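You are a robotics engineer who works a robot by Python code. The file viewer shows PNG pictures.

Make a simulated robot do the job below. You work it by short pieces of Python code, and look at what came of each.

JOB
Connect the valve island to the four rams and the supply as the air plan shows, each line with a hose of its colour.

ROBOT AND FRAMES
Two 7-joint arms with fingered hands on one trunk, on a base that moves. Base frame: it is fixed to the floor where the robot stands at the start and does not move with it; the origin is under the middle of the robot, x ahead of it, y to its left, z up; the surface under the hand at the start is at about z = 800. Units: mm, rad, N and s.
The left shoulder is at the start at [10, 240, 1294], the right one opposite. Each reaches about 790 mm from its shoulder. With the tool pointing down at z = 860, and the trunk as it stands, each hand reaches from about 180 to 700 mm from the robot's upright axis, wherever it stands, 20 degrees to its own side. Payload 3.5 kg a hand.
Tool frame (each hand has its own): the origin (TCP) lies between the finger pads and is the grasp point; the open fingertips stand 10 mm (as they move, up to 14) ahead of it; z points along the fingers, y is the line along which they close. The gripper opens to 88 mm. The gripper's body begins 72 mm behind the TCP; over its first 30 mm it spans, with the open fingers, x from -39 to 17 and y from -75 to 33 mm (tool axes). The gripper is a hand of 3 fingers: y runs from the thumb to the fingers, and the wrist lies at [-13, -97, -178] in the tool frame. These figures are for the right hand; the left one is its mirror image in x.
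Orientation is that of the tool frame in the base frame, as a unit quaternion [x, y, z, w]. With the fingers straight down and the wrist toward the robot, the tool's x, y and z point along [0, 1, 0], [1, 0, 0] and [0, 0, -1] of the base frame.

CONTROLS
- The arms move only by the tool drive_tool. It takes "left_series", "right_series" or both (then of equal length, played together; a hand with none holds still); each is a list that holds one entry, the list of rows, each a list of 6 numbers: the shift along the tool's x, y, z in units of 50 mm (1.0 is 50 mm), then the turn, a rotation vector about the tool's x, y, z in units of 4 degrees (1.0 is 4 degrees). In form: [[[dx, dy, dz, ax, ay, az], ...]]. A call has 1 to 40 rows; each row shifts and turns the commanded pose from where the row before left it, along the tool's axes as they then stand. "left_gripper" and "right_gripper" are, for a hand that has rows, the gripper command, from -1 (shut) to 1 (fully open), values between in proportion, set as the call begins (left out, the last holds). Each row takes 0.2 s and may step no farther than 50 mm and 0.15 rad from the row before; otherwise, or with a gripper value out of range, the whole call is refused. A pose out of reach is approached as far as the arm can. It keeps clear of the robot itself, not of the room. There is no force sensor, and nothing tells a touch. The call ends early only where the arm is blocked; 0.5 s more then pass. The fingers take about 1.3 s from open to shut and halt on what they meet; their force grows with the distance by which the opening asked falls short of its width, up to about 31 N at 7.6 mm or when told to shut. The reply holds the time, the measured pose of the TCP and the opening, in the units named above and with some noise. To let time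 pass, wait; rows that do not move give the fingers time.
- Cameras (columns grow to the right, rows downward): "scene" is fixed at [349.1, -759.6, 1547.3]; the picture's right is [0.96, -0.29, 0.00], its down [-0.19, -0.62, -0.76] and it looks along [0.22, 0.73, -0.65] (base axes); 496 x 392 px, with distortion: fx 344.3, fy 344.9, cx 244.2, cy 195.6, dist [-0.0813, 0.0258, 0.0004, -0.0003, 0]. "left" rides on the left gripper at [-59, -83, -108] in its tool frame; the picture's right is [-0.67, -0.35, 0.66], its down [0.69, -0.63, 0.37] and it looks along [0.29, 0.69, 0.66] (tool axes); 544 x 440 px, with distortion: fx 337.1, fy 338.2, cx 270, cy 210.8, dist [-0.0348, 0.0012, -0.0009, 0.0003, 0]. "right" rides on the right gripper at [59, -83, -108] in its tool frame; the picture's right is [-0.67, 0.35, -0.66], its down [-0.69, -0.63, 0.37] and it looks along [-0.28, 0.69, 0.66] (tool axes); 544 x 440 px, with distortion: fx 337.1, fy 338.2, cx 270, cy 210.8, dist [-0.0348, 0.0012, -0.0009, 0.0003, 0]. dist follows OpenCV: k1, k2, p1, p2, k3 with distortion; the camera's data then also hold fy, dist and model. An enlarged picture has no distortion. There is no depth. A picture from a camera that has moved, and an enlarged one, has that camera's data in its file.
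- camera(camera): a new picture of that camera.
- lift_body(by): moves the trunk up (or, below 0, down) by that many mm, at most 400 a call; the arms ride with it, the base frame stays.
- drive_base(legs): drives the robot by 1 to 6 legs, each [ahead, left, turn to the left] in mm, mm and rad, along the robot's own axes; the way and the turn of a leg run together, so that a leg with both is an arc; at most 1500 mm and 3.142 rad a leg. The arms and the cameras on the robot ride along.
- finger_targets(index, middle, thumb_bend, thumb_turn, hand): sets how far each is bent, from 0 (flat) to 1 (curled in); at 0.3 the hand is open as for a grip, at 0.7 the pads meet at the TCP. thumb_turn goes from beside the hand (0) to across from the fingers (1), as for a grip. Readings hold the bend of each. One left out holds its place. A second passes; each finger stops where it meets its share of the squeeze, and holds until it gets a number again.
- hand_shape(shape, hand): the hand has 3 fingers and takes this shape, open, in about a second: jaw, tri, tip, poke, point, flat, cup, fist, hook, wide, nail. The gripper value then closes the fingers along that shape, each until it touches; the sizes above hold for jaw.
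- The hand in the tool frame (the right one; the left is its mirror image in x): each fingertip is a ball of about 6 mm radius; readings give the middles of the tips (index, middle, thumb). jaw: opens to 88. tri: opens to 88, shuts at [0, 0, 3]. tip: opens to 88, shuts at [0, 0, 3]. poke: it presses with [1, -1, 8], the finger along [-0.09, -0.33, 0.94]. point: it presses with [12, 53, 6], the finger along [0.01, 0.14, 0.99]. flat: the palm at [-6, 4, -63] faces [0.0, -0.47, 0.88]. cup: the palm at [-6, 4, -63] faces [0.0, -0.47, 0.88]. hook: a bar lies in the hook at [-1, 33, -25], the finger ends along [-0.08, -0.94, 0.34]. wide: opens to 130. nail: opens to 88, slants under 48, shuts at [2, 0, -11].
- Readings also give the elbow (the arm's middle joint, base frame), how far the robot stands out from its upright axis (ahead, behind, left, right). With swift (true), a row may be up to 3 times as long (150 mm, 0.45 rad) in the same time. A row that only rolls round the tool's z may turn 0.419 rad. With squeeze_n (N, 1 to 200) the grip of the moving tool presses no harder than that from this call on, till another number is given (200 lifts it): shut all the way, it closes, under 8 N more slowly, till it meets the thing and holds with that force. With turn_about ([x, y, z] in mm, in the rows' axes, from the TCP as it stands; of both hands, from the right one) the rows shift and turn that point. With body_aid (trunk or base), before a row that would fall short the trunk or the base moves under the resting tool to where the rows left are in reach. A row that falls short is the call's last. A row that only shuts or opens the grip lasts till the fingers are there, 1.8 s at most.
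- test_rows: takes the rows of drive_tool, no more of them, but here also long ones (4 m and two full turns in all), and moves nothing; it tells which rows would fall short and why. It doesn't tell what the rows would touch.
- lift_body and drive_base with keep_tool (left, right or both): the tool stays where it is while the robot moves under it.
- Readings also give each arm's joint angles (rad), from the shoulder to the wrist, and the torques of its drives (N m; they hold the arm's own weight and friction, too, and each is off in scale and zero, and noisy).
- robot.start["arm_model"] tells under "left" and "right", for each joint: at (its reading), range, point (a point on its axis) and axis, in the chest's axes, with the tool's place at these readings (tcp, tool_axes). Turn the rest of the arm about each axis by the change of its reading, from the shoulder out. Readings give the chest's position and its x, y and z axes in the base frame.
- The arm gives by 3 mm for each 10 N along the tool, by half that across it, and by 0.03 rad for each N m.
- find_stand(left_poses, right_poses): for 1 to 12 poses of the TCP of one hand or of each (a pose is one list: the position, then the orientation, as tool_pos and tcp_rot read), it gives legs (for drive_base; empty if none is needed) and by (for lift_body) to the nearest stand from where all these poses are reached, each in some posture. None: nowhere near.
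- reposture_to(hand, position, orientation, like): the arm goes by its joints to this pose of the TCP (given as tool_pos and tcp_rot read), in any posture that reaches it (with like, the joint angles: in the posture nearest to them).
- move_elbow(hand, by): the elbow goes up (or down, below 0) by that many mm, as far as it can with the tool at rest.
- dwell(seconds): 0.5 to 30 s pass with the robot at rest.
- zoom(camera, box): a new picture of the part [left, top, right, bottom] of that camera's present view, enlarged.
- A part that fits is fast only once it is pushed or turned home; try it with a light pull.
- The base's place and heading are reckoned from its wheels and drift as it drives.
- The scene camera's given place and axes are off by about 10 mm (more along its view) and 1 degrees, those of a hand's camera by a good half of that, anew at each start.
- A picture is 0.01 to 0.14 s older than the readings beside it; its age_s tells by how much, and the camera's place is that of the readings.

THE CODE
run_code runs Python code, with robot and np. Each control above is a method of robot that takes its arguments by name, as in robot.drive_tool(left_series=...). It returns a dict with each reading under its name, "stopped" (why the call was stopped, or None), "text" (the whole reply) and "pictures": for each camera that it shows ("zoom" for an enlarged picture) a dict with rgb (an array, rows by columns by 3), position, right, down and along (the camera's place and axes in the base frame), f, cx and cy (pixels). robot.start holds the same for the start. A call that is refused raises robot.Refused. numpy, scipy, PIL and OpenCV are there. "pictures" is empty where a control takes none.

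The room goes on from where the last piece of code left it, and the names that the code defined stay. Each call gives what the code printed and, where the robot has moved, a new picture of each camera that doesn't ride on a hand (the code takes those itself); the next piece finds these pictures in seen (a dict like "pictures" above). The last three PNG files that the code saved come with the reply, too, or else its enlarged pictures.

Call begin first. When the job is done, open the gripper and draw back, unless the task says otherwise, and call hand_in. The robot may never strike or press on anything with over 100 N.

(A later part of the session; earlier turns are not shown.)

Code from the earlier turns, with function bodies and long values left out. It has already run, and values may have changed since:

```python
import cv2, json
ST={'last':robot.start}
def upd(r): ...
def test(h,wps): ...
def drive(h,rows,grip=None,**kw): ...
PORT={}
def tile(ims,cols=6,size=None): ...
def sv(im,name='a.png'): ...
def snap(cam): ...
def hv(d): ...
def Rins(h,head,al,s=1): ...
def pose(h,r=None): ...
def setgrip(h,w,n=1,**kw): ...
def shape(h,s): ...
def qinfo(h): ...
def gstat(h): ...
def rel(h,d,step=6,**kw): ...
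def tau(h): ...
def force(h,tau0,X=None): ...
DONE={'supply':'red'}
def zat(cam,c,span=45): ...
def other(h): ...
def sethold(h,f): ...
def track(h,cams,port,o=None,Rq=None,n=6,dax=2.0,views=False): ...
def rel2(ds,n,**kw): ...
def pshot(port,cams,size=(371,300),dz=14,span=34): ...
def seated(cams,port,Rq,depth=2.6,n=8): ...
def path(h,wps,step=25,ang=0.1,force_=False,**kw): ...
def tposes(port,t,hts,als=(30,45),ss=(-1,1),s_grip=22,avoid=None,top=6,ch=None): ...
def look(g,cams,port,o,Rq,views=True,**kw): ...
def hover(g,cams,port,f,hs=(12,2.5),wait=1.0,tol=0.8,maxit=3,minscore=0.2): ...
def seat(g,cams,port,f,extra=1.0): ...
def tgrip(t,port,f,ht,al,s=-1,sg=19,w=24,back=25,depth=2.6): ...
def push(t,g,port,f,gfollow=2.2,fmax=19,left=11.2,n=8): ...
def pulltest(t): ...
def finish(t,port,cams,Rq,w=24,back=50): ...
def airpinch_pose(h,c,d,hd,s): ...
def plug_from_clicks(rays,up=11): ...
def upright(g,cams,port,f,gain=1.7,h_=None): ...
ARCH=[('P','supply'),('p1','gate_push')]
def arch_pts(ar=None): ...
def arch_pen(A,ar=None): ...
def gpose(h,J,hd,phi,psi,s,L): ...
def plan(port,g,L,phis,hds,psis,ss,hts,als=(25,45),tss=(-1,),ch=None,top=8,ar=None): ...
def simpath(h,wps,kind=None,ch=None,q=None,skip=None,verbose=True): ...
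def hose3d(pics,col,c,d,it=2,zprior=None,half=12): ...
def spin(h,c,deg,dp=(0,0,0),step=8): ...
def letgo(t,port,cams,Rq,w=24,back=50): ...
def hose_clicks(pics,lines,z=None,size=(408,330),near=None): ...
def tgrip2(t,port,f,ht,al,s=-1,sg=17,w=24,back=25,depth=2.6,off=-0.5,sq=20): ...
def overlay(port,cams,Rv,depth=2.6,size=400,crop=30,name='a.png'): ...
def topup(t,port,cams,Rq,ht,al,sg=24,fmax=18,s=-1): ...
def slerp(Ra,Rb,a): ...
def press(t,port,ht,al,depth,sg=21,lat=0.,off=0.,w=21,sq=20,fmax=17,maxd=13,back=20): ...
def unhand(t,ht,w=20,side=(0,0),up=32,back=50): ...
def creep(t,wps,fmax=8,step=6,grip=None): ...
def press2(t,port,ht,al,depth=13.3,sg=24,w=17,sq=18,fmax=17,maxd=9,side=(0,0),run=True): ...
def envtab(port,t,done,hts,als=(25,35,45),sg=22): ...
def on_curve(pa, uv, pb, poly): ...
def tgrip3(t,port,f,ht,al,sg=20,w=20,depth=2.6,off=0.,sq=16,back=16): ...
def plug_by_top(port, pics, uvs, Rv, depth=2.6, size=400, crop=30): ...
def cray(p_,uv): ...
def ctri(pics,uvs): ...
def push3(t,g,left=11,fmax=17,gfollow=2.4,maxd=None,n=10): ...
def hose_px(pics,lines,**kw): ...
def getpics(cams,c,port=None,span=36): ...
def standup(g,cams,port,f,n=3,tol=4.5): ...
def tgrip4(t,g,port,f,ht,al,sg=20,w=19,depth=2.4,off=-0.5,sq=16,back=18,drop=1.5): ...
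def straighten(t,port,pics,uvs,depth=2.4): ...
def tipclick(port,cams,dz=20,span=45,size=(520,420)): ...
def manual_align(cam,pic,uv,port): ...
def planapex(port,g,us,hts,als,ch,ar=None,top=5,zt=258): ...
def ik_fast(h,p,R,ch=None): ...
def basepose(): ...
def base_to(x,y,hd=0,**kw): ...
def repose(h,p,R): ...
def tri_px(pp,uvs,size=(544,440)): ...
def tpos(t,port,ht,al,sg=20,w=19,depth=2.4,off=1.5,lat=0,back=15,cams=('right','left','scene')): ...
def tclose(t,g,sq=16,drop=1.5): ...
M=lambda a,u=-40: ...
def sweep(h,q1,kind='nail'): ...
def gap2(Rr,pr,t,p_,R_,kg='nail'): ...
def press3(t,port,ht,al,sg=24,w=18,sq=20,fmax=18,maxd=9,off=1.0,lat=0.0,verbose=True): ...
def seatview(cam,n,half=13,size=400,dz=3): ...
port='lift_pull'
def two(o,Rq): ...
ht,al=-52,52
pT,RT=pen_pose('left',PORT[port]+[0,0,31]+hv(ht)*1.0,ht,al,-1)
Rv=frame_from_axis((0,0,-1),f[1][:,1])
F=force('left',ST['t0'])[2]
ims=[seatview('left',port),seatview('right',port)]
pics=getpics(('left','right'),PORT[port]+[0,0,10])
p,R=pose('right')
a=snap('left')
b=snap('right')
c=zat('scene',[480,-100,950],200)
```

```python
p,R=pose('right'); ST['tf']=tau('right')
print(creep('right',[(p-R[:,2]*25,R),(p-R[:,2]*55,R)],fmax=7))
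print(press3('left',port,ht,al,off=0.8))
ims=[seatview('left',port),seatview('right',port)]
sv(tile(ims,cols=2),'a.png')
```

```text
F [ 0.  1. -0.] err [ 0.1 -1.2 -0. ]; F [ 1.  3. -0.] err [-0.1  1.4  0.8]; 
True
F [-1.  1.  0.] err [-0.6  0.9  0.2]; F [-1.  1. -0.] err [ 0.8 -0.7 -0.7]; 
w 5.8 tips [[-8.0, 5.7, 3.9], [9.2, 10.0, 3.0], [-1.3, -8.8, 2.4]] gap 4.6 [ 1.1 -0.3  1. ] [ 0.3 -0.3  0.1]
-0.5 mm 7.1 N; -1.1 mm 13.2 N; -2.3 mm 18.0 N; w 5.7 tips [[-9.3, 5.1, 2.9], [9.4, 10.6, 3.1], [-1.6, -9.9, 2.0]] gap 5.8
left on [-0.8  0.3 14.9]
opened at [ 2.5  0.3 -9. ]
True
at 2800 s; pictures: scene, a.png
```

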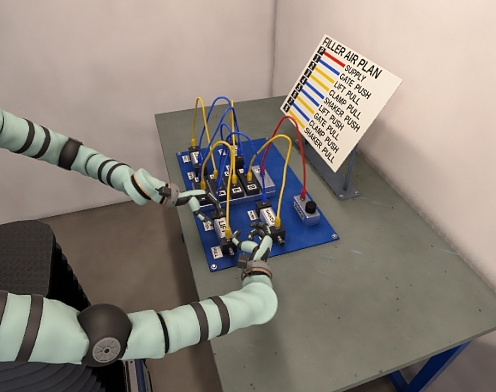

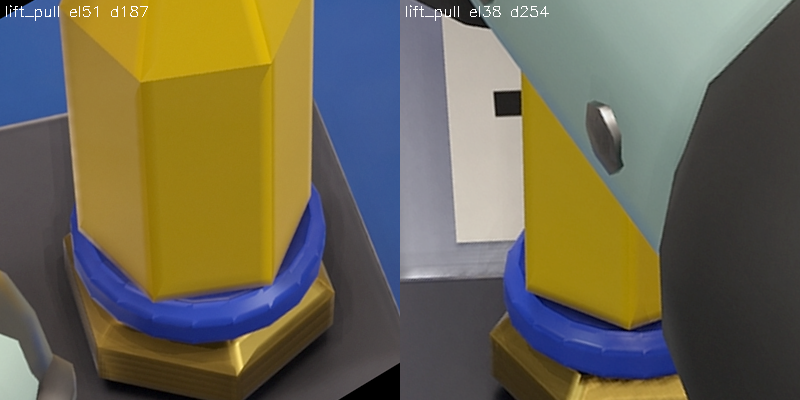

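```python
p,R=pose('left'); ST['tf']=tau('left'); print(p)
print(creep('left',[(p+[-20,0,3],R),(p+[-45,0,8],R),(p+[-75,0,15],R),(p+[-110,0,25],R)],fmax=7))
a=snap('left'); b=snap('right'); c=zat('scene',[480,-0,950],260)
sv(tile([cv2.resize(x['rgb'],(544,440)) for x in (a,b,c)],cols=3),'a.png'); print(qinfo('left'),qinfo('right'))
```

```text
[456.549 -97.823 901.4  ]
F [ 2. -1. -1.] err [-0.2  1.   1.5]; F [ 4. -1. -1.] err [ 2.  -0.3 -0.7]; F [ 7. -3. -2.] err [0.4 1.1 0.8]; CONTACT
False
left q [ 0.42  0.62 -0.82  2.05  0.19 -1.27  2.49] margin 0.47 elbow [49.2, 194.9, 989.3] right q [ 0.9   0.22 -0.24  0.54  2.46 -1.29  0.12] margin 0.41 elbow [221.7, -436.1, 1044.9]
at 2804 s; pictures: scene, a.png
```

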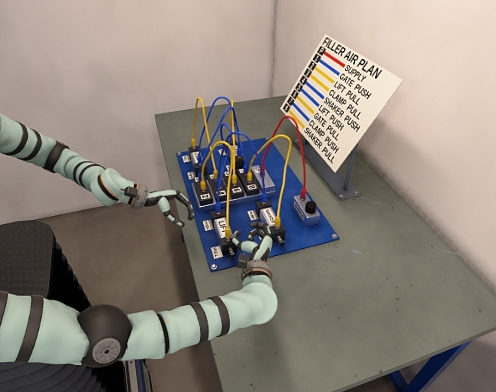

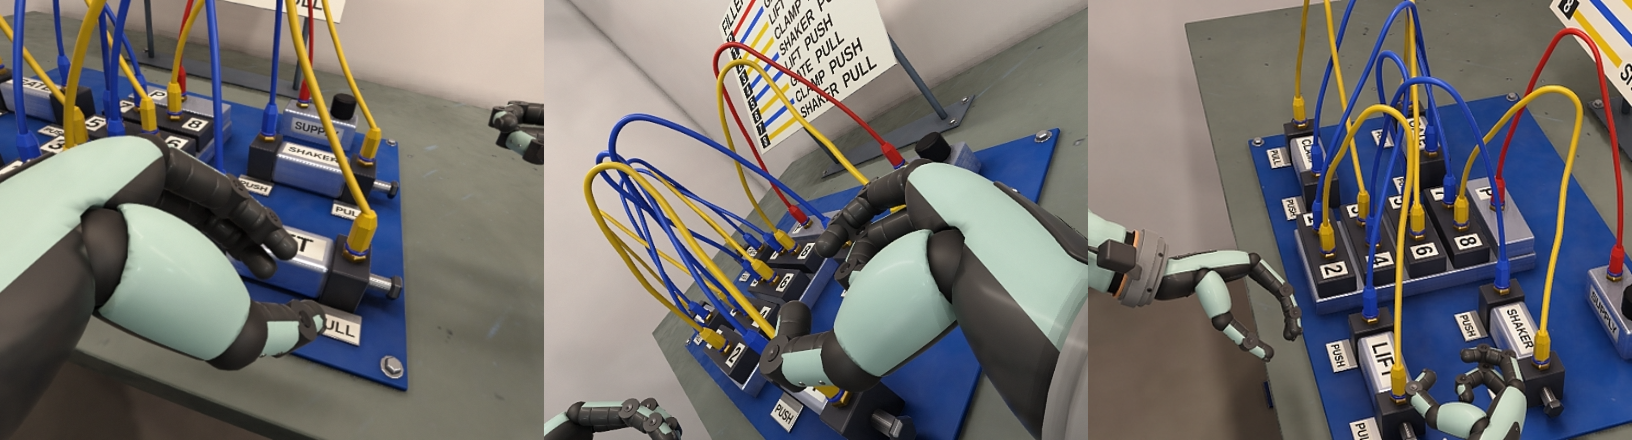

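```python
ims=[]
for n in ('lift_pull','shaker_pull','shaker_push','supply','p8','p6','p4','P','p7'):
    try: ims.append(seatview('left',n))
    except Exception as e: print(n,e)
sv(tile(ims,cols=3),'a.png')
```

```text
at 2804 s; pictures: a.png
```

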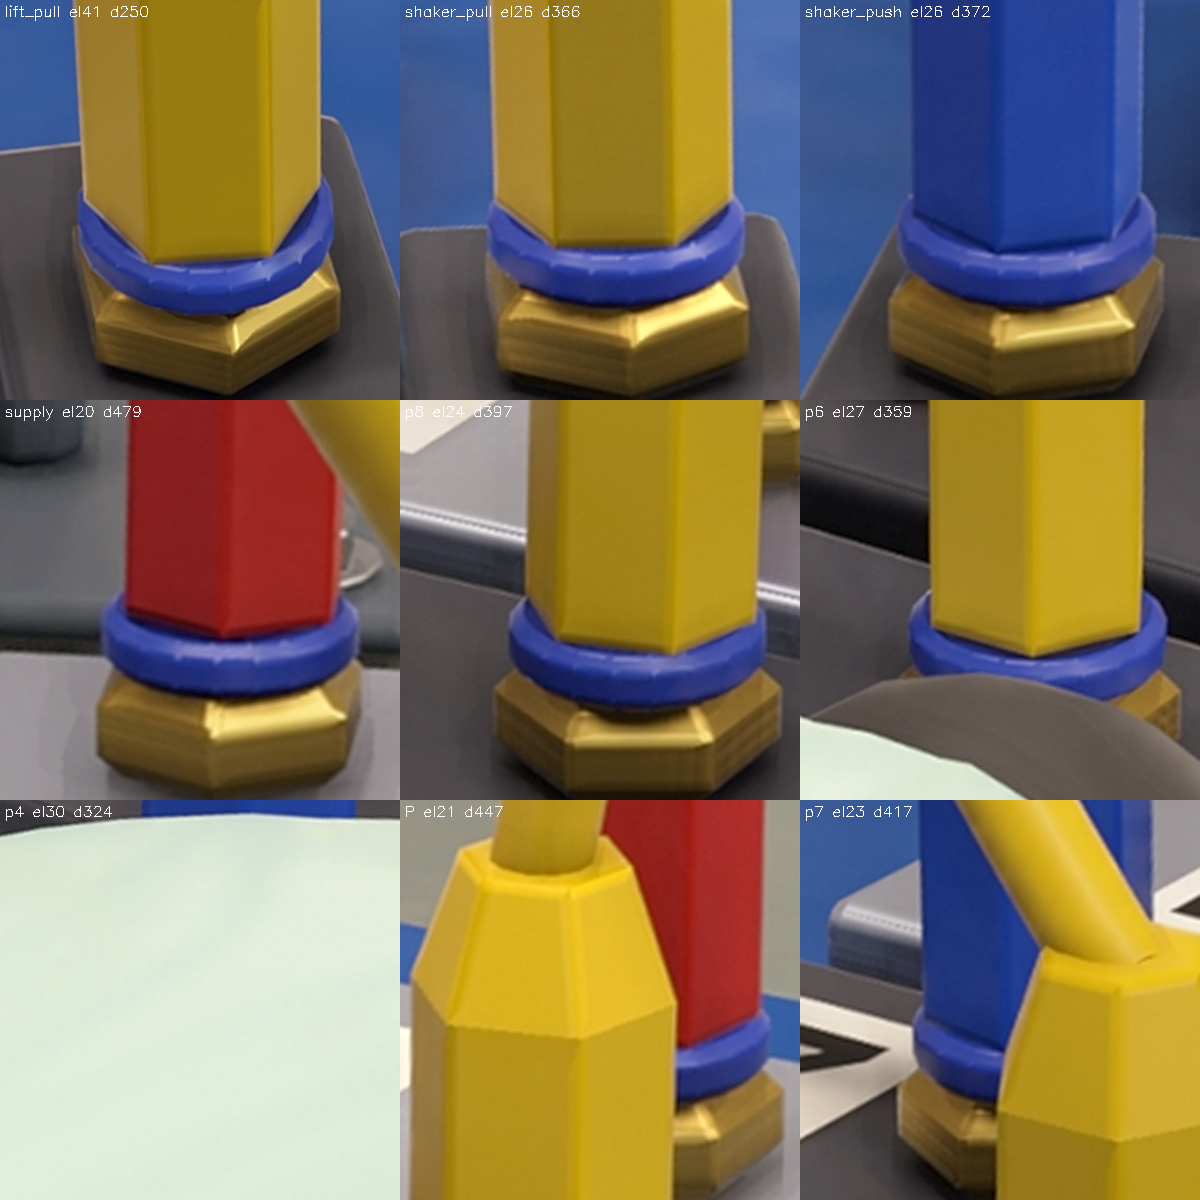

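```python
p,R=pose('right'); print(p); ST['tf']=tau('right')
print(creep('right',[(p+[10,-40,5],R),(p+[10,-90,15],R)],fmax=9))
p,R=pose('right')
print(basepose())
```

```text
[ 505.475 -194.311  952.9  ]
F [-0.  1.  0.] err [ 1.7 -0.5  1.4]; F [-0.  2. -0.] err [2.2 0.6 1. ]; 
True
(np.float64(-92.74562261903809), np.float64(-204.93078375144137), np.float64(3.735348466393319))
at 2809 s; pictures: scene
```

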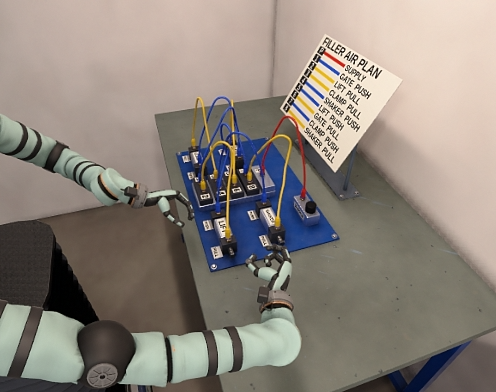

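```python
p,R=pose('right'); print(p)
R1=Rins('right',80,90,-1); print(R.round(2)); print(R1.round(2))
print(test('right',[(np.array([400,-320,990.]),R1),(np.array([320,-330,990.]),Rins('right',60,90,-1))]))
pl,Rl=pose('left'); Rv1=Rins('left',-40,88,-1)
print(test('left',[(np.array([345,-90,925.]),Rl),(np.array([340,-20,900.]),Rv1),(np.array([340,100,900.]),Rv1),(np.array([340,250,900.]),Rv1)]))
```

```text
[ 513.311 -284.925  966.9  ]
[[ 0.04  0.93 -0.37]
 [ 0.02  0.37  0.93]
 [ 1.   -0.05 -0.01]]
[[ 0.    0.98  0.17]
 [ 0.   -0.17  0.98]
 [ 1.    0.    0.  ]]
every row is in reach
right fingertips at the last pose, as now bent (base frame): [[343.0, -341.0, 992.0], [309.0, -355.0, 984.0], [307.0, -322.0, 992.0]]
every row is in reach
left fingertips at the last pose, as now bent (base frame): [[361.0, 268.0, 906.0], [360.0, 268.0, 892.0], [339.0, 243.0, 900.0]]
at 2809 s; pictures: scene
```

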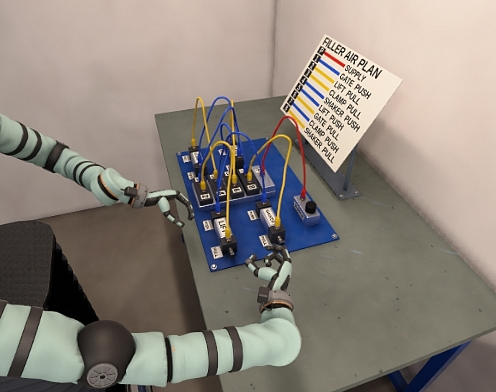

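```python
wr=[(np.array([400,-330,990.]),R1),(np.array([320,-350,990.]),Rins('right',60,90,-1))]
simpath('right',wr)
wl=[(np.array([345,-90,925.]),Rl),(np.array([340,-20,900.]),Rv1),(np.array([340,100,900.]),Rv1),(np.array([340,250,900.]),Rv1)]
simpath('left',wl)
```

```text
right [env,arch,arm,sign,|q6|] [[115, 179, 214, 383, 56], [152, 247, 207, 516, 39]] q [-0.32  0.17 -0.1   2.21  1.04 -0.39  0.9 ] elbow [-134. -497.  937.]
left [env,arch,arm,sign,|q6|] [[94, 94, 221, 427, 129], [84, 109, 247, 447, 8], [78, 89, 321, 458, 3], [78, 93, 422, 458, 25]] q [-0.11  0.41  0.33  1.49 -1.13  0.57  2.81] elbow [-109.  161.  949.]
at 2809 s; pictures: none, as the robot has not moved
```

```python
r=path('right',wr,step=15); print(r['stopped'],pose('right')[0],qinfo('right'))
for hd,a_ in ((-52,75),(-52,88),(-60,88),(-45,88)):
    print(hd,a_,end=' '); simpath('left',[(np.array([345,-90,925.]),Rl),(np.array([345,-110,895.]),Rins('left',hd,a_,-1))])
```

```text
None [ 321.493 -349.879  991.8  ] right q [-0.31  0.18 -0.1   2.22  1.01 -0.4   0.96] margin 0.30 elbow [-121.6, -493.0, 935.5]
-52 75 left [env,arch,arm,sign,|q6|] [[94, 94, 216, 427, 128], [82, 112, 227, 446, 71]] q [ 0.13  0.53 -0.79  1.93 -0.6  -0.71  2.84] elbow [-42. 170. 953.]
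-52 88 left [env,arch,arm,sign,|q6|] [[94, 94, 216, 427, 128], [79, 112, 229, 446, 8]] q [-0.12  0.13 -0.41  1.78 -1.34 -0.08  2.98] elbow [-112.   61.  922.]
-60 88 left [env,arch,arm,sign,|q6|] [[94, 94, 216, 427, 128], [77, 105, 232, 445, 2]] q [-0.06  0.25 -0.43  1.76 -1.19  0.02  2.91] elbow [-94.  97. 926.]
-45 88 left [env,arch,arm,sign,|q6|] [[94, 94, 216, 427, 128], [80, 113, 226, 446, -1]] q [-0.21 -0.08 -0.31  1.78 -1.57 -0.02  2.98] elbow [-130.   -3.  926.]
at 2813 s; pictures: scene
```

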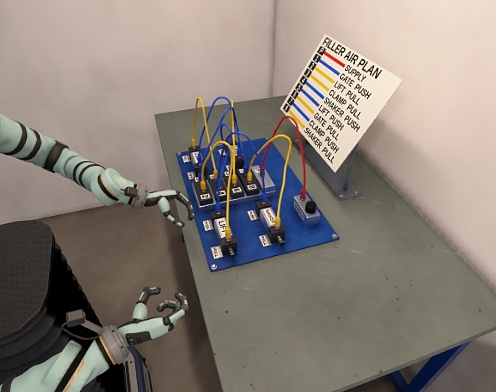

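```python
Rw=Rins('left',-45,78,-1)
wl=[(np.array([345,-90,925.]),Rl),(np.array([345,-100,880.]),Rw)]
simpath('left',wl)
r=path('left',wl,step=10,ang=0.06); print(r['stopped'],pose('left')[0],qinfo('left'))
a=snap('left'); sv(a['rgb'],'b.png')
ims=[]
for n in ('lift_pull','lift_push','shaker_pull','shaker_push','supply','p8','p6','p4','P','p7','p5','p3'):
    try: ims.append(seatview('left',n))
    except Exception as e: print(n,e)
sv(tile(ims,cols=4),'a.png')
```

```text
left [env,arch,arm,sign,|q6|] [[94, 94, 216, 427, 128], [67, 112, 227, 447, 70]] q [ 0.04  0.41 -0.73  1.86 -0.84 -0.7   2.98] elbow [-69. 138. 937.]
None [344.649 -97.82  881.   ] left q [-0.03  0.32 -0.62  1.87 -0.83 -0.58  2.8 ] margin 0.20 elbow [-80.6, 121.0, 927.8]
at 2816 s; pictures: scene, b.png, a.png
```

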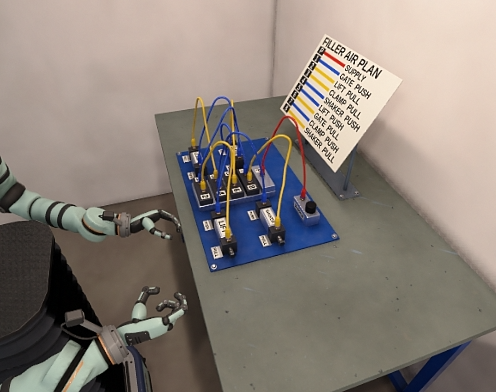

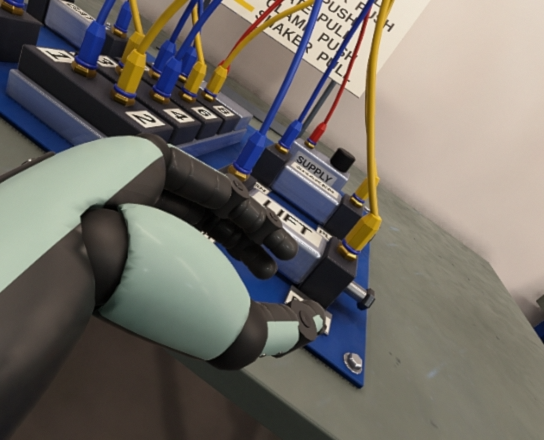

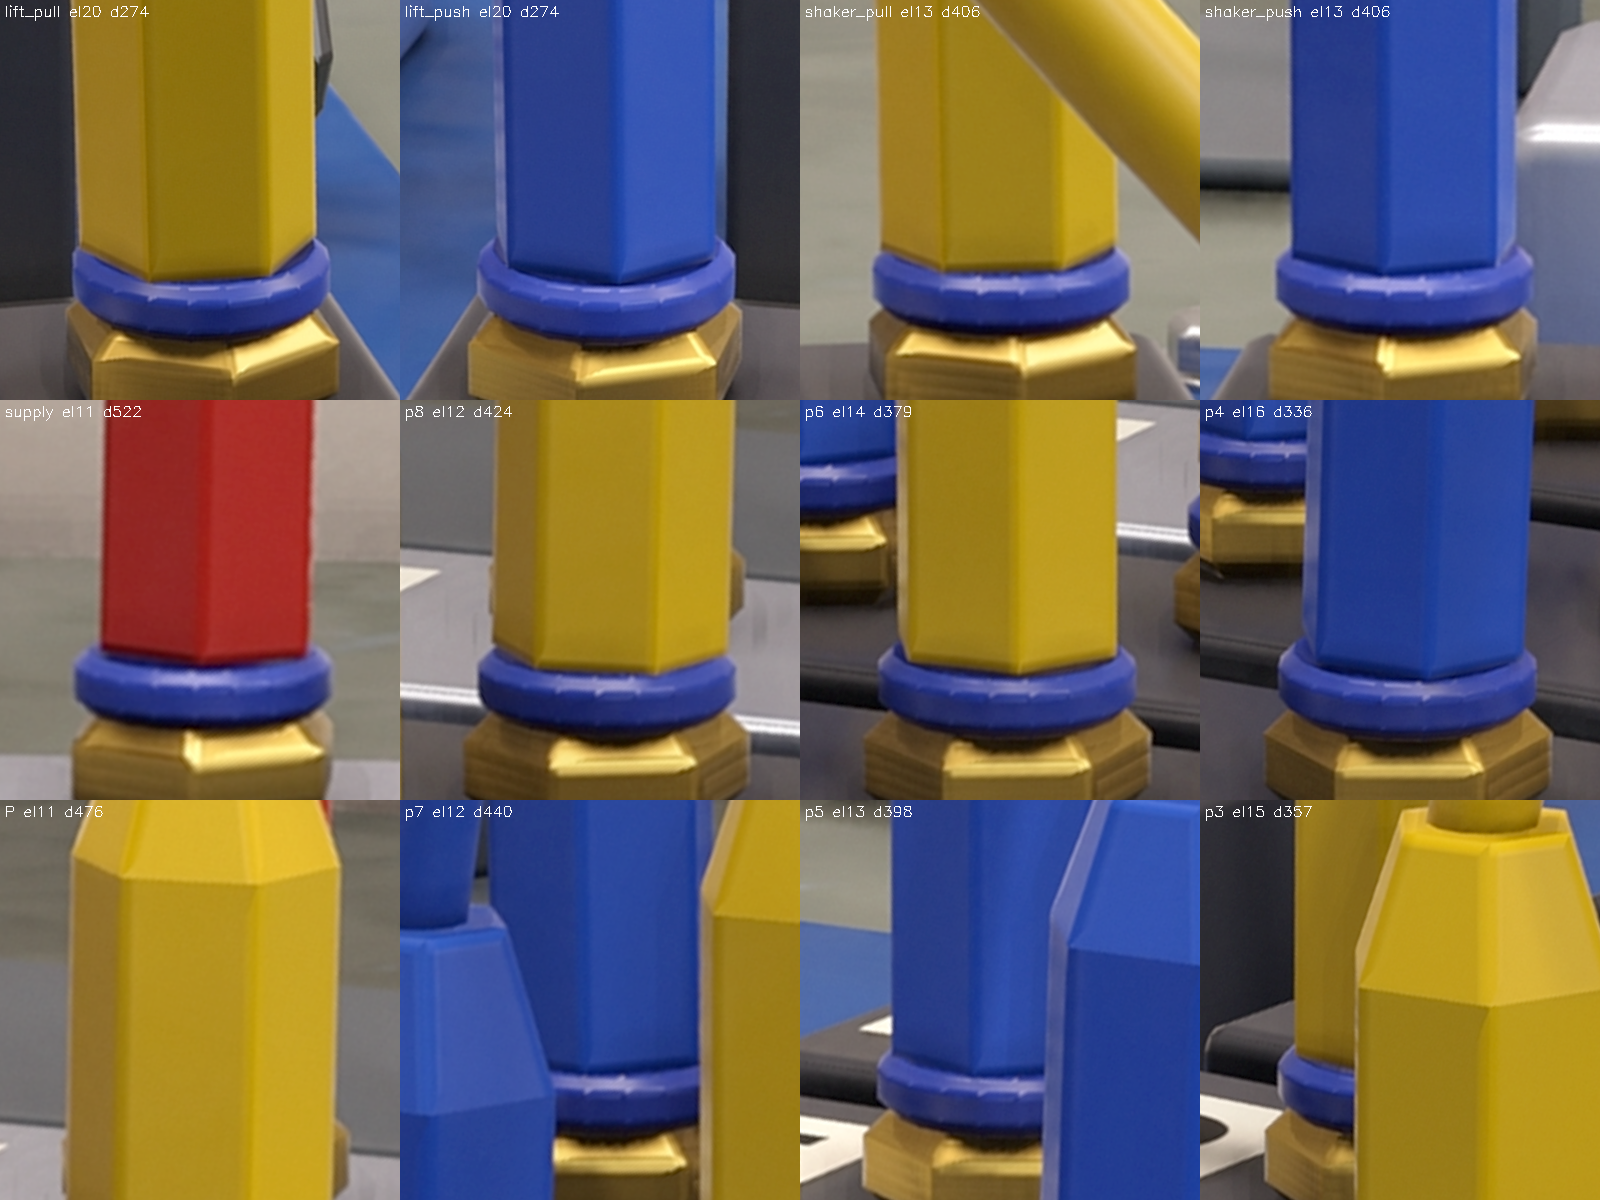

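```python
bx,by,bh=basepose(); base_to(bx,by+170,bh); print(pose('left')[0],pose('right')[0])
a=snap('left'); sv(a['rgb'],'b.png')
ims=[]
for n in ('p1','p2','p3','p4','p5','p7','P','clamp_push','gate_push','clamp_pull','gate_pull','p6'):
    try: ims.append(seatview('left',n,half=15))
    except Exception as e: print(n,e)
sv(tile(ims,cols=4),'a.png')
```

```text
stopped None [-95.5 -39.9   3.8]
[344.853  70.579 881.4  ] [ 320.901 -179.678  993.5  ]
at 2818 s; pictures: scene, b.png, a.png
```

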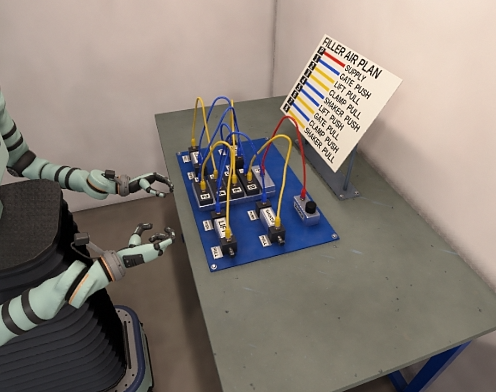

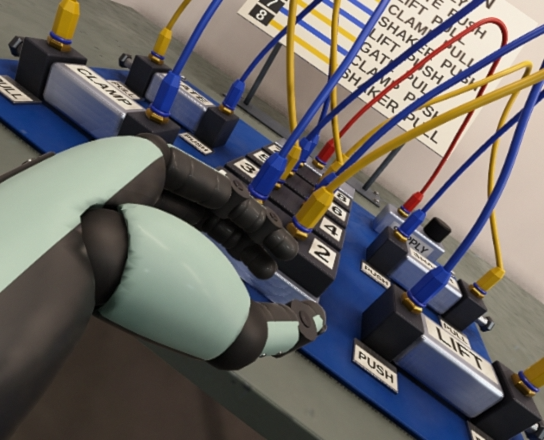

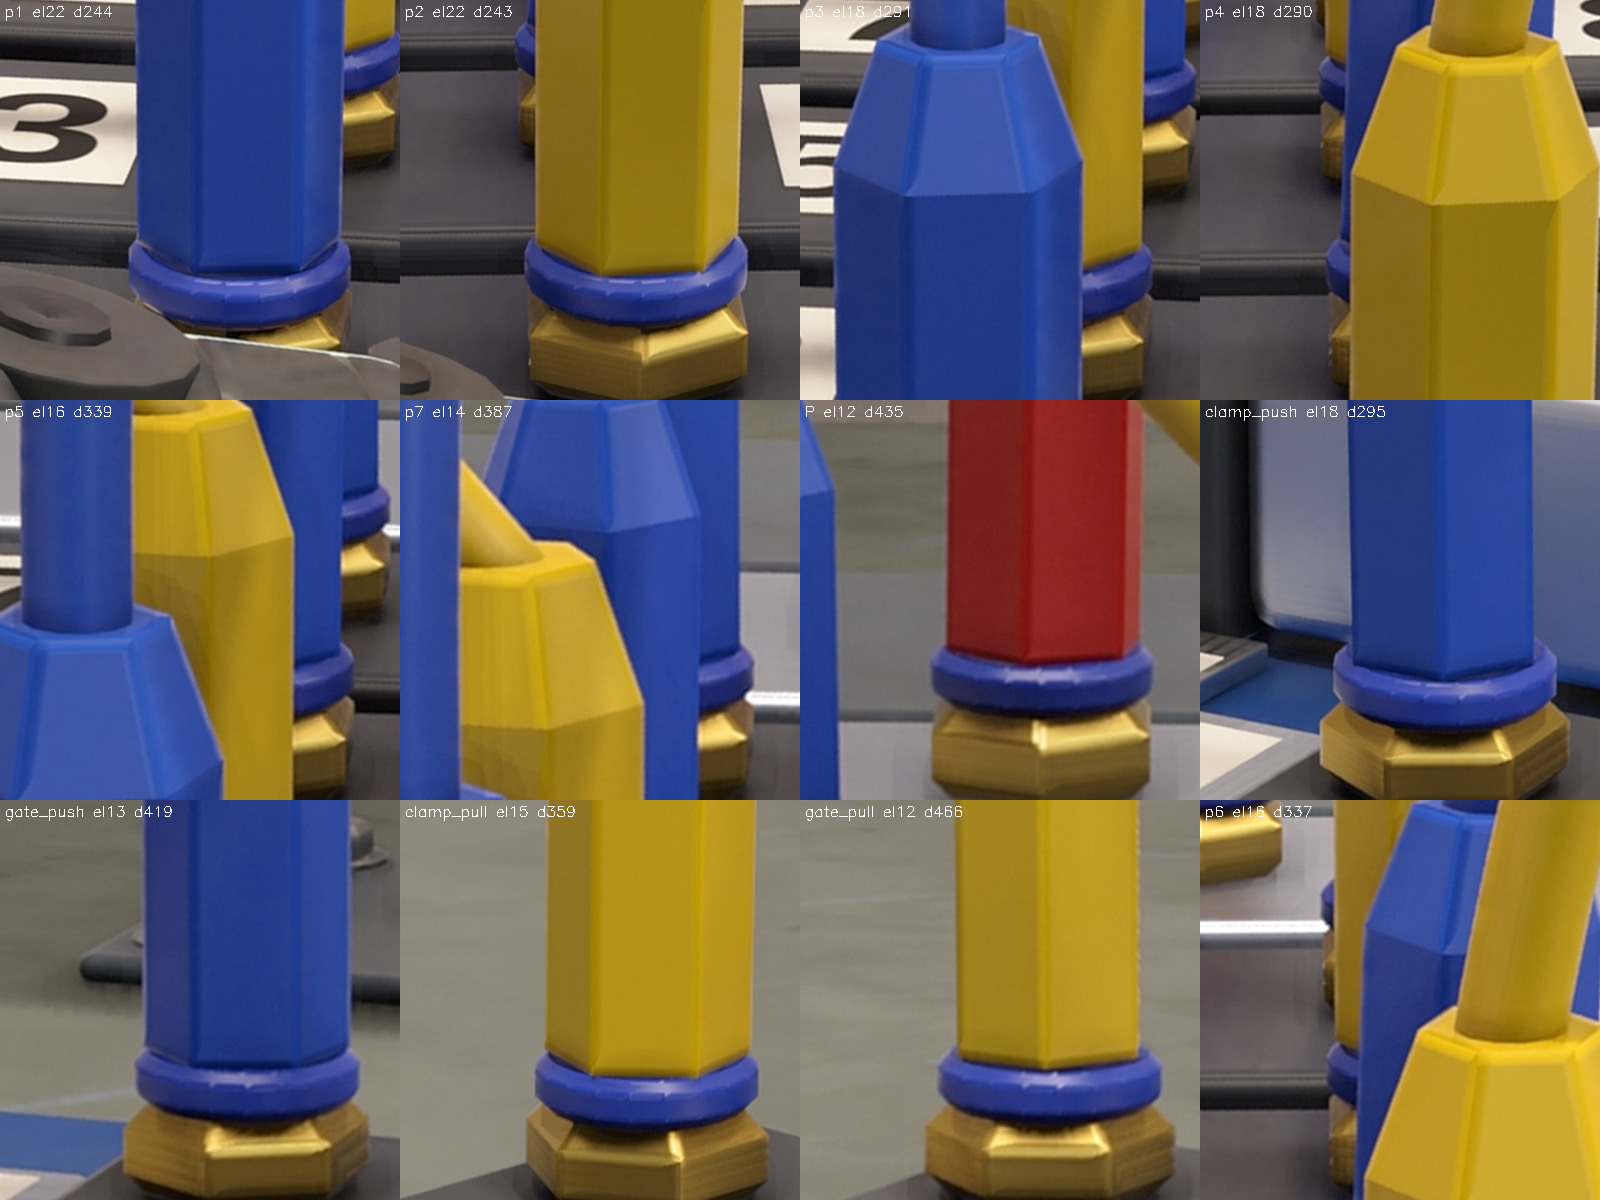

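```python
bx,by,bh=basepose(); base_to(bx,by+150,bh); print(pose('left')[0],pose('right')[0])
a=snap('left'); sv(a['rgb'],'b.png')
ims=[]
for n in ('p1','p3','p5','p7','clamp_push','gate_push','clamp_pull','gate_pull'):
    try: ims.append(seatview('left',n,half=15))
    except Exception as e: print(n,e)
sv(tile(ims,cols=4),'a.png')
```

```text
stopped None [-90.7 109.9   3.7]
[345.121 219.379 882.7  ] [319.067 -32.174 993.2  ]
at 2820 s; pictures: scene, b.png, a.png
```

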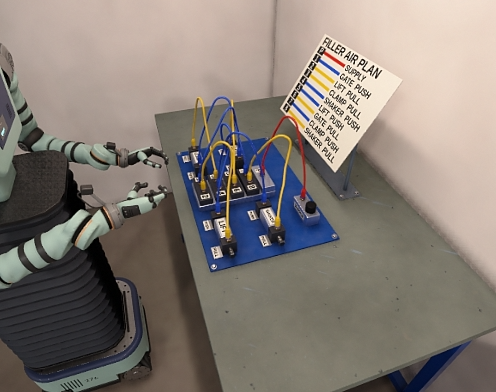

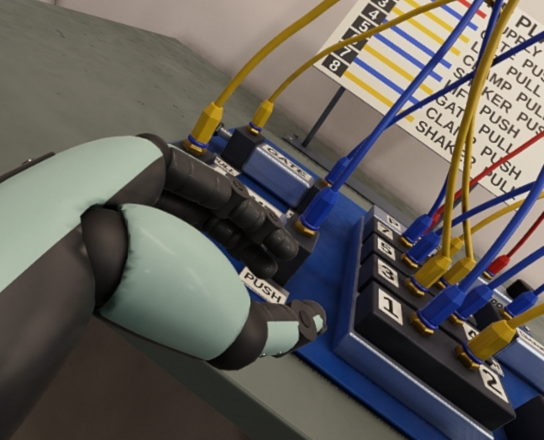

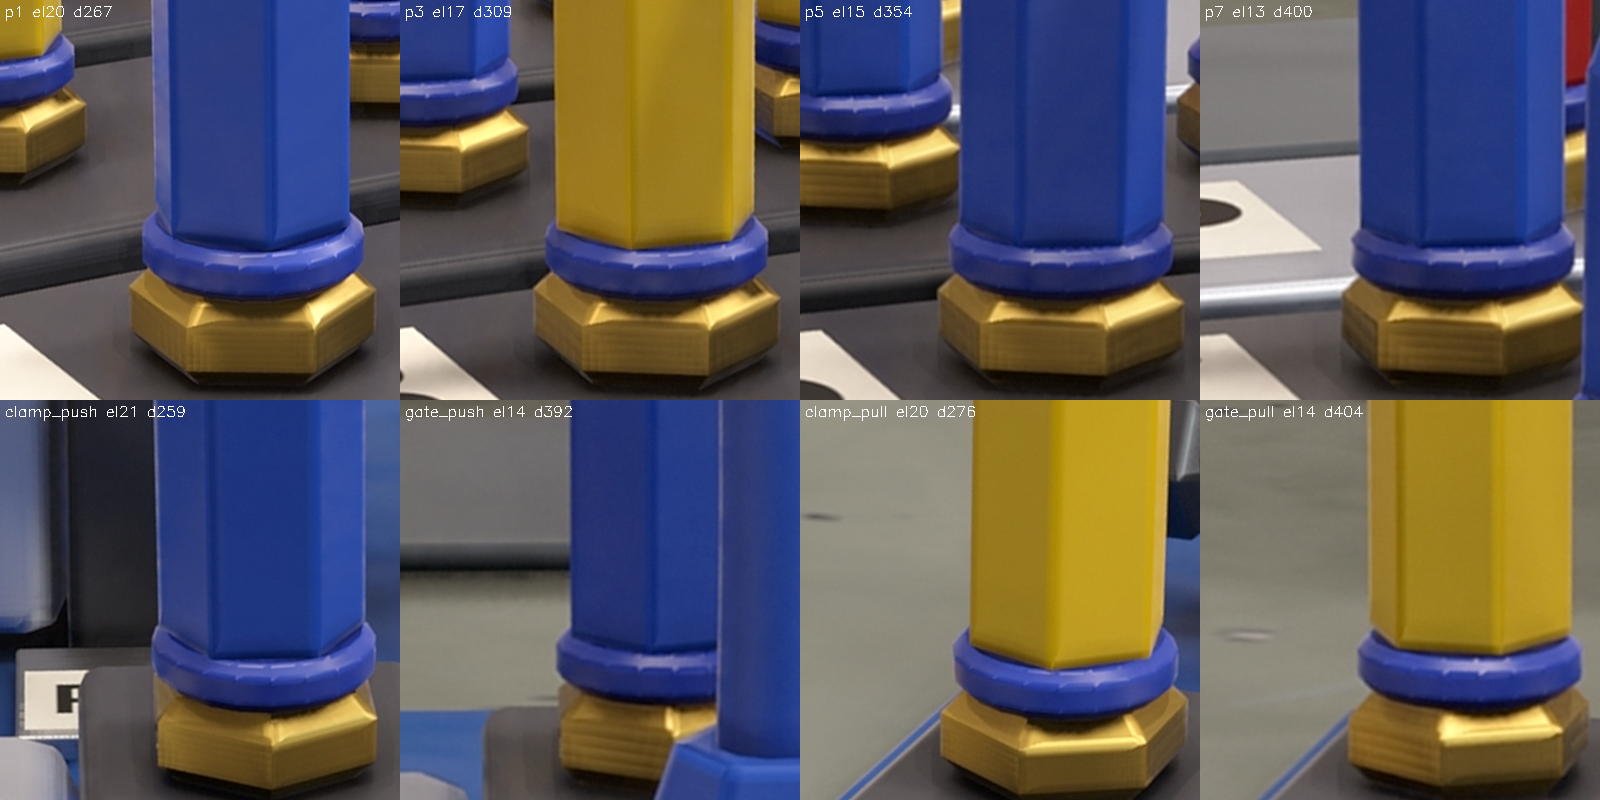

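```python
pl,Rl=pose('left'); pr,Rr=pose('right')
wl=[(pl+[-25,10,60],Rl),(pl+[-45,20,150],Rl)]; wr=[(pr+[-40,-50,40],Rr)]
simpath('right',wr); simpath('left',wl)
print(test('left',wl).split('\n')[0],test('right',wr).split('\n')[0])
```

```text
right [env,arch,arm,sign,|q6|] [[177, 140, 249, 491, 43]] q [-0.45  0.32  0.04  2.4   1.13 -0.44  1.05] elbow [-173. -224.  962.]
left [env,arch,arm,sign,|q6|] [[101, 114, 233, 462, 66], [150, 138, 234, 482, 86]] q [-0.01  0.49 -0.6   2.45 -0.2  -1.08  2.5 ] elbow [-84. 481. 947.]
every row is in reach every row is in reach
at 2820 s; pictures: scene
```

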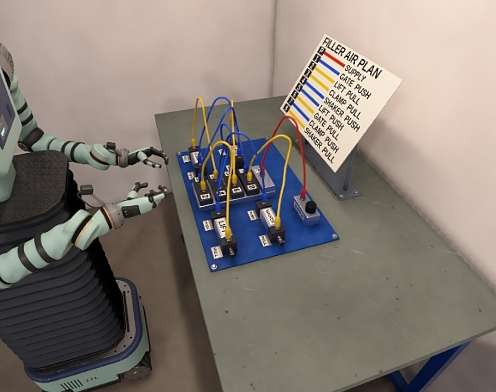

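```python
wr=[(pr+[-15,-130,40],Rr)]; simpath('right',wr)
r=path('right',wr,step=15); print(r['stopped'],qinfo('right'))
r=path('left',[(pl+[-20,10,60],Rl),(pl+[-25,0,150],Rl)],step=15); print(r['stopped'],qinfo('left'))
for h in ('left','right'): drive(h,[[0]*6]*4,grip=1); print(h,pose(h)[0],gstat(h))
a=snap('left'); b=snap('right'); sv(tile([a['rgb'],b['rgb']],cols=2),'b.png')
c=robot.zoom(camera='scene',box=[160,80,350,280])['pictures']['zoom']; d=robot.zoom(camera='scene',box=[275,25,410,185])['pictures']['zoom']
sv(tile([cv2.resize(c['rgb'],(760,800),interpolation=cv2.INTER_CUBIC),cv2.resize(d['rgb'],(760,800),interpolation=cv2.INTER_CUBIC)],cols=2),'a.png')
```

```text
right [env,arch,arm,sign,|q6|] [[164, 130, 259, 481, 14]] q [-0.45  0.74  0.11  2.24  1.71 -0.14  0.67] elbow [-149. -334. 1024.]
None right q [-0.45  0.94 -0.    2.23  1.34  0.11  1.  ] margin 0.29 elbow [-122.0, -366.7, 1062.2]
None left q [ 0.02  0.35 -0.58  2.39 -0.18 -1.07  2.38] margin 0.13 elbow [-66.8, 447.5, 932.5]
left [ 319.723  220.525 1033.4  ] w 81.2 tips [[-5.3, 48.0, 3.1], [8.6, 50.1, 3.3], [0.3, -49.7, 0.5]] gap 86.8
right [ 306.331 -162.851 1030.3  ] w 83.0 tips [[-0.6, 48.7, 1.4], [-6.9, -3.7, -38.8], [-0.2, -50.5, 0.8]] gap 61.0
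at 2841 s; pictures: scene, b.png, a.png
```

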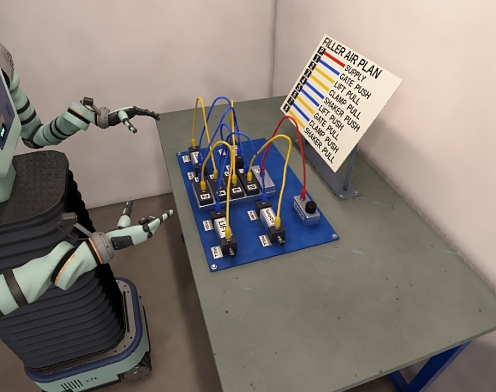

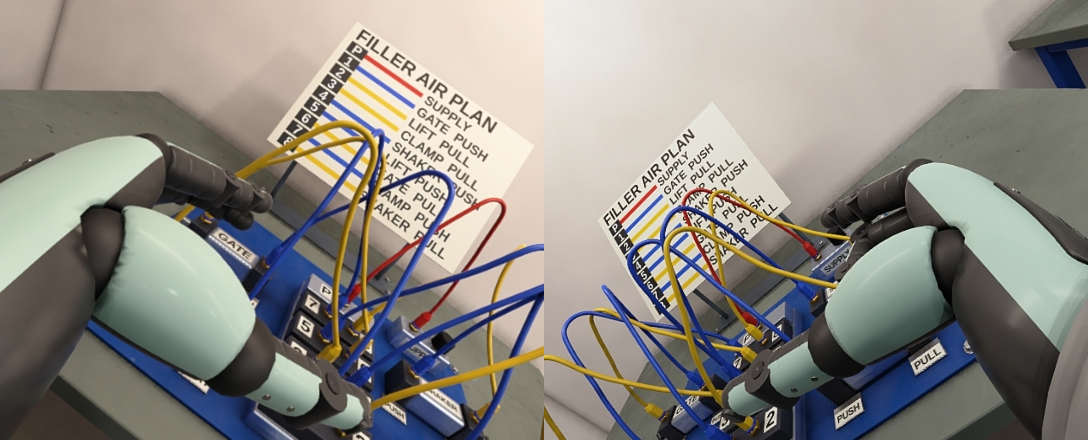

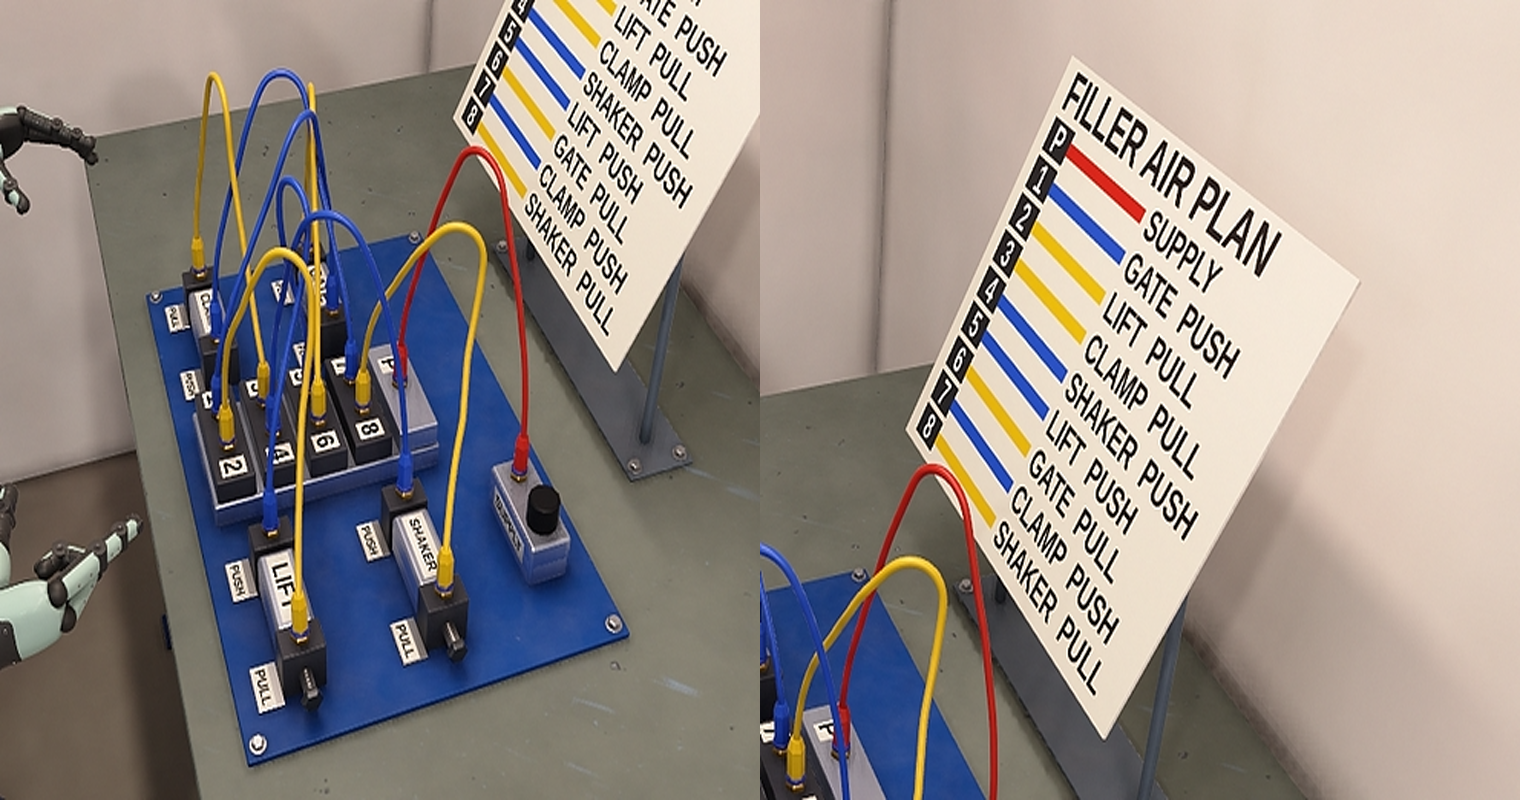

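```python
shape('right','jaw'); upd(robot.dwell(seconds=10)); print(ARCH); print(DONE)
c=robot.zoom(camera='left',box=[170,100,544,420])['pictures']['zoom']; d=robot.zoom(camera='right',box=[0,170,300,440])['pictures']['zoom']
sv(tile([cv2.resize(c['rgb'],(800,700),interpolation=cv2.INTER_CUBIC),cv2.resize(d['rgb'],(800,700),interpolation=cv2.INTER_CUBIC)],cols=2),'a.png')
ims=[seatview('scene',n,half=22,size=260,dz=8) for n in ('lift_pull','lift_push','shaker_pull','shaker_push','supply','p2','p6','p8')]
sv(tile(ims,cols=4),'b.png'); print(gstat('left'),gstat('right'))
```

```text
[('P', 'supply'), ('p1', 'gate_push'), ('p6', 'gate_pull'), ('clamp_push', 'p7'), ('p5', 'lift_push'), ('p3', 'clamp_pull'), ('p4', 'shaker_push'), ('p8', 'shaker_pull'), ('p2', 'lift_pull')]
{'supply': 'red', 'P': 'red', 'gate_push': 'blue', 'p1': 'blue', 'gate_pull': 'yellow', 'p6': 'yellow', 'clamp_push': 'blue', 'p7': 'blue', 'p5': 'blue', 'lift_push': 'blue', 'clamp_pull': 'yellow', 'p3': 'yellow', 'p4': 'blue', 'shaker_push': 'blue', 'p8': 'yellow', 'shaker_pull': 'yellow', 'p2': 'yellow', 'lift_pull': 'yellow'}
w 81.2 tips [[-5.3, 48.0, 3.1], [8.6, 50.1, 3.3], [0.3, -49.7, 0.5]] gap 86.8 w 86.4 tips [[4.8, 48.8, 1.7], [-9.6, 50.1, 3.1], [-0.2, -50.5, 0.8]] gap 88.0
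at 2864 s; pictures: scene, a.png, b.png
```

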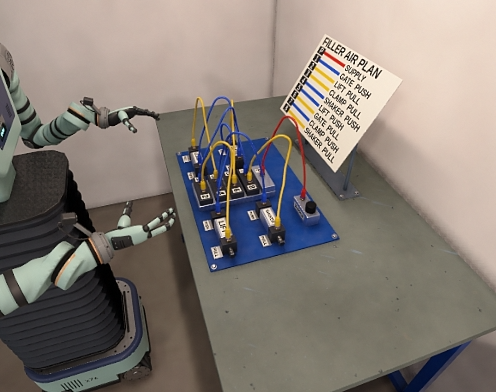

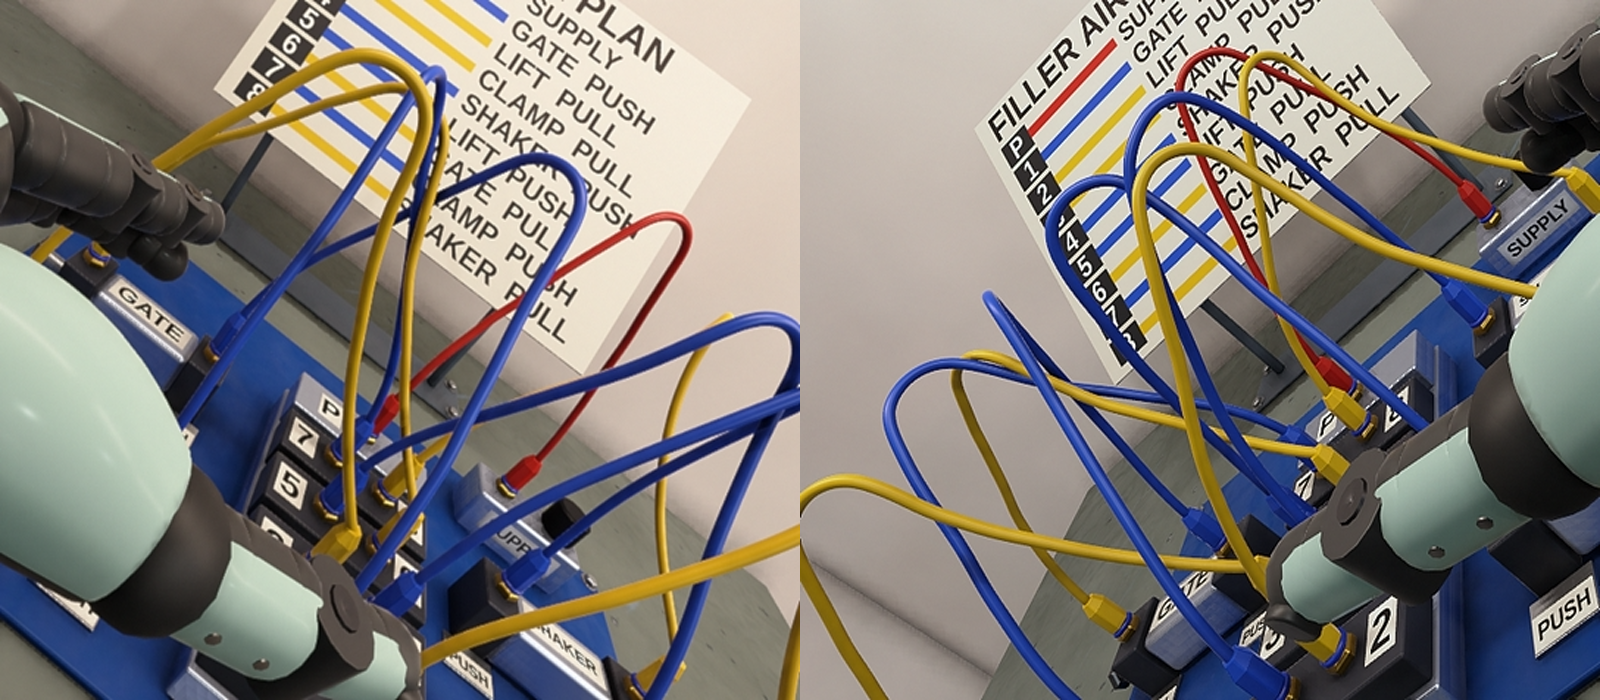

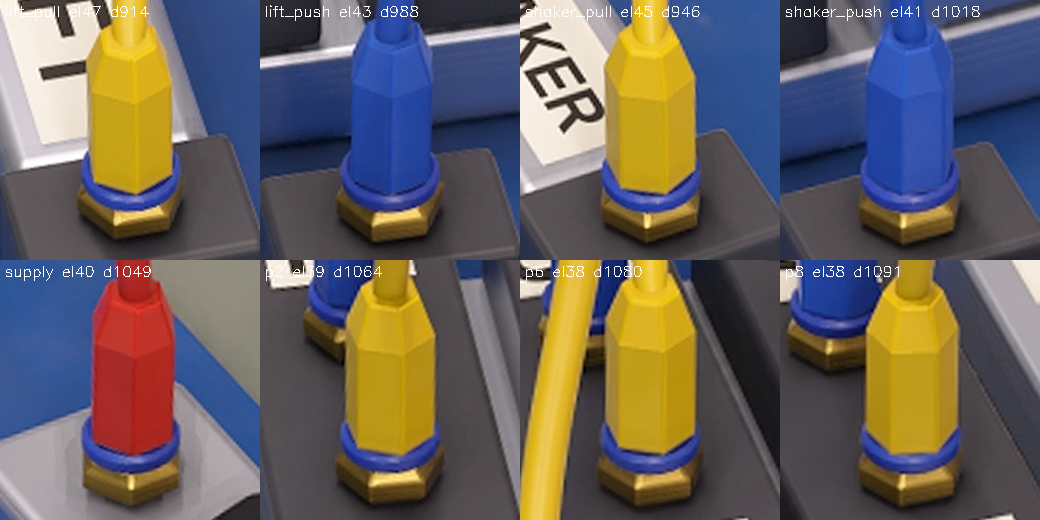

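Request:
hand_in()

```text
Handed in.
```

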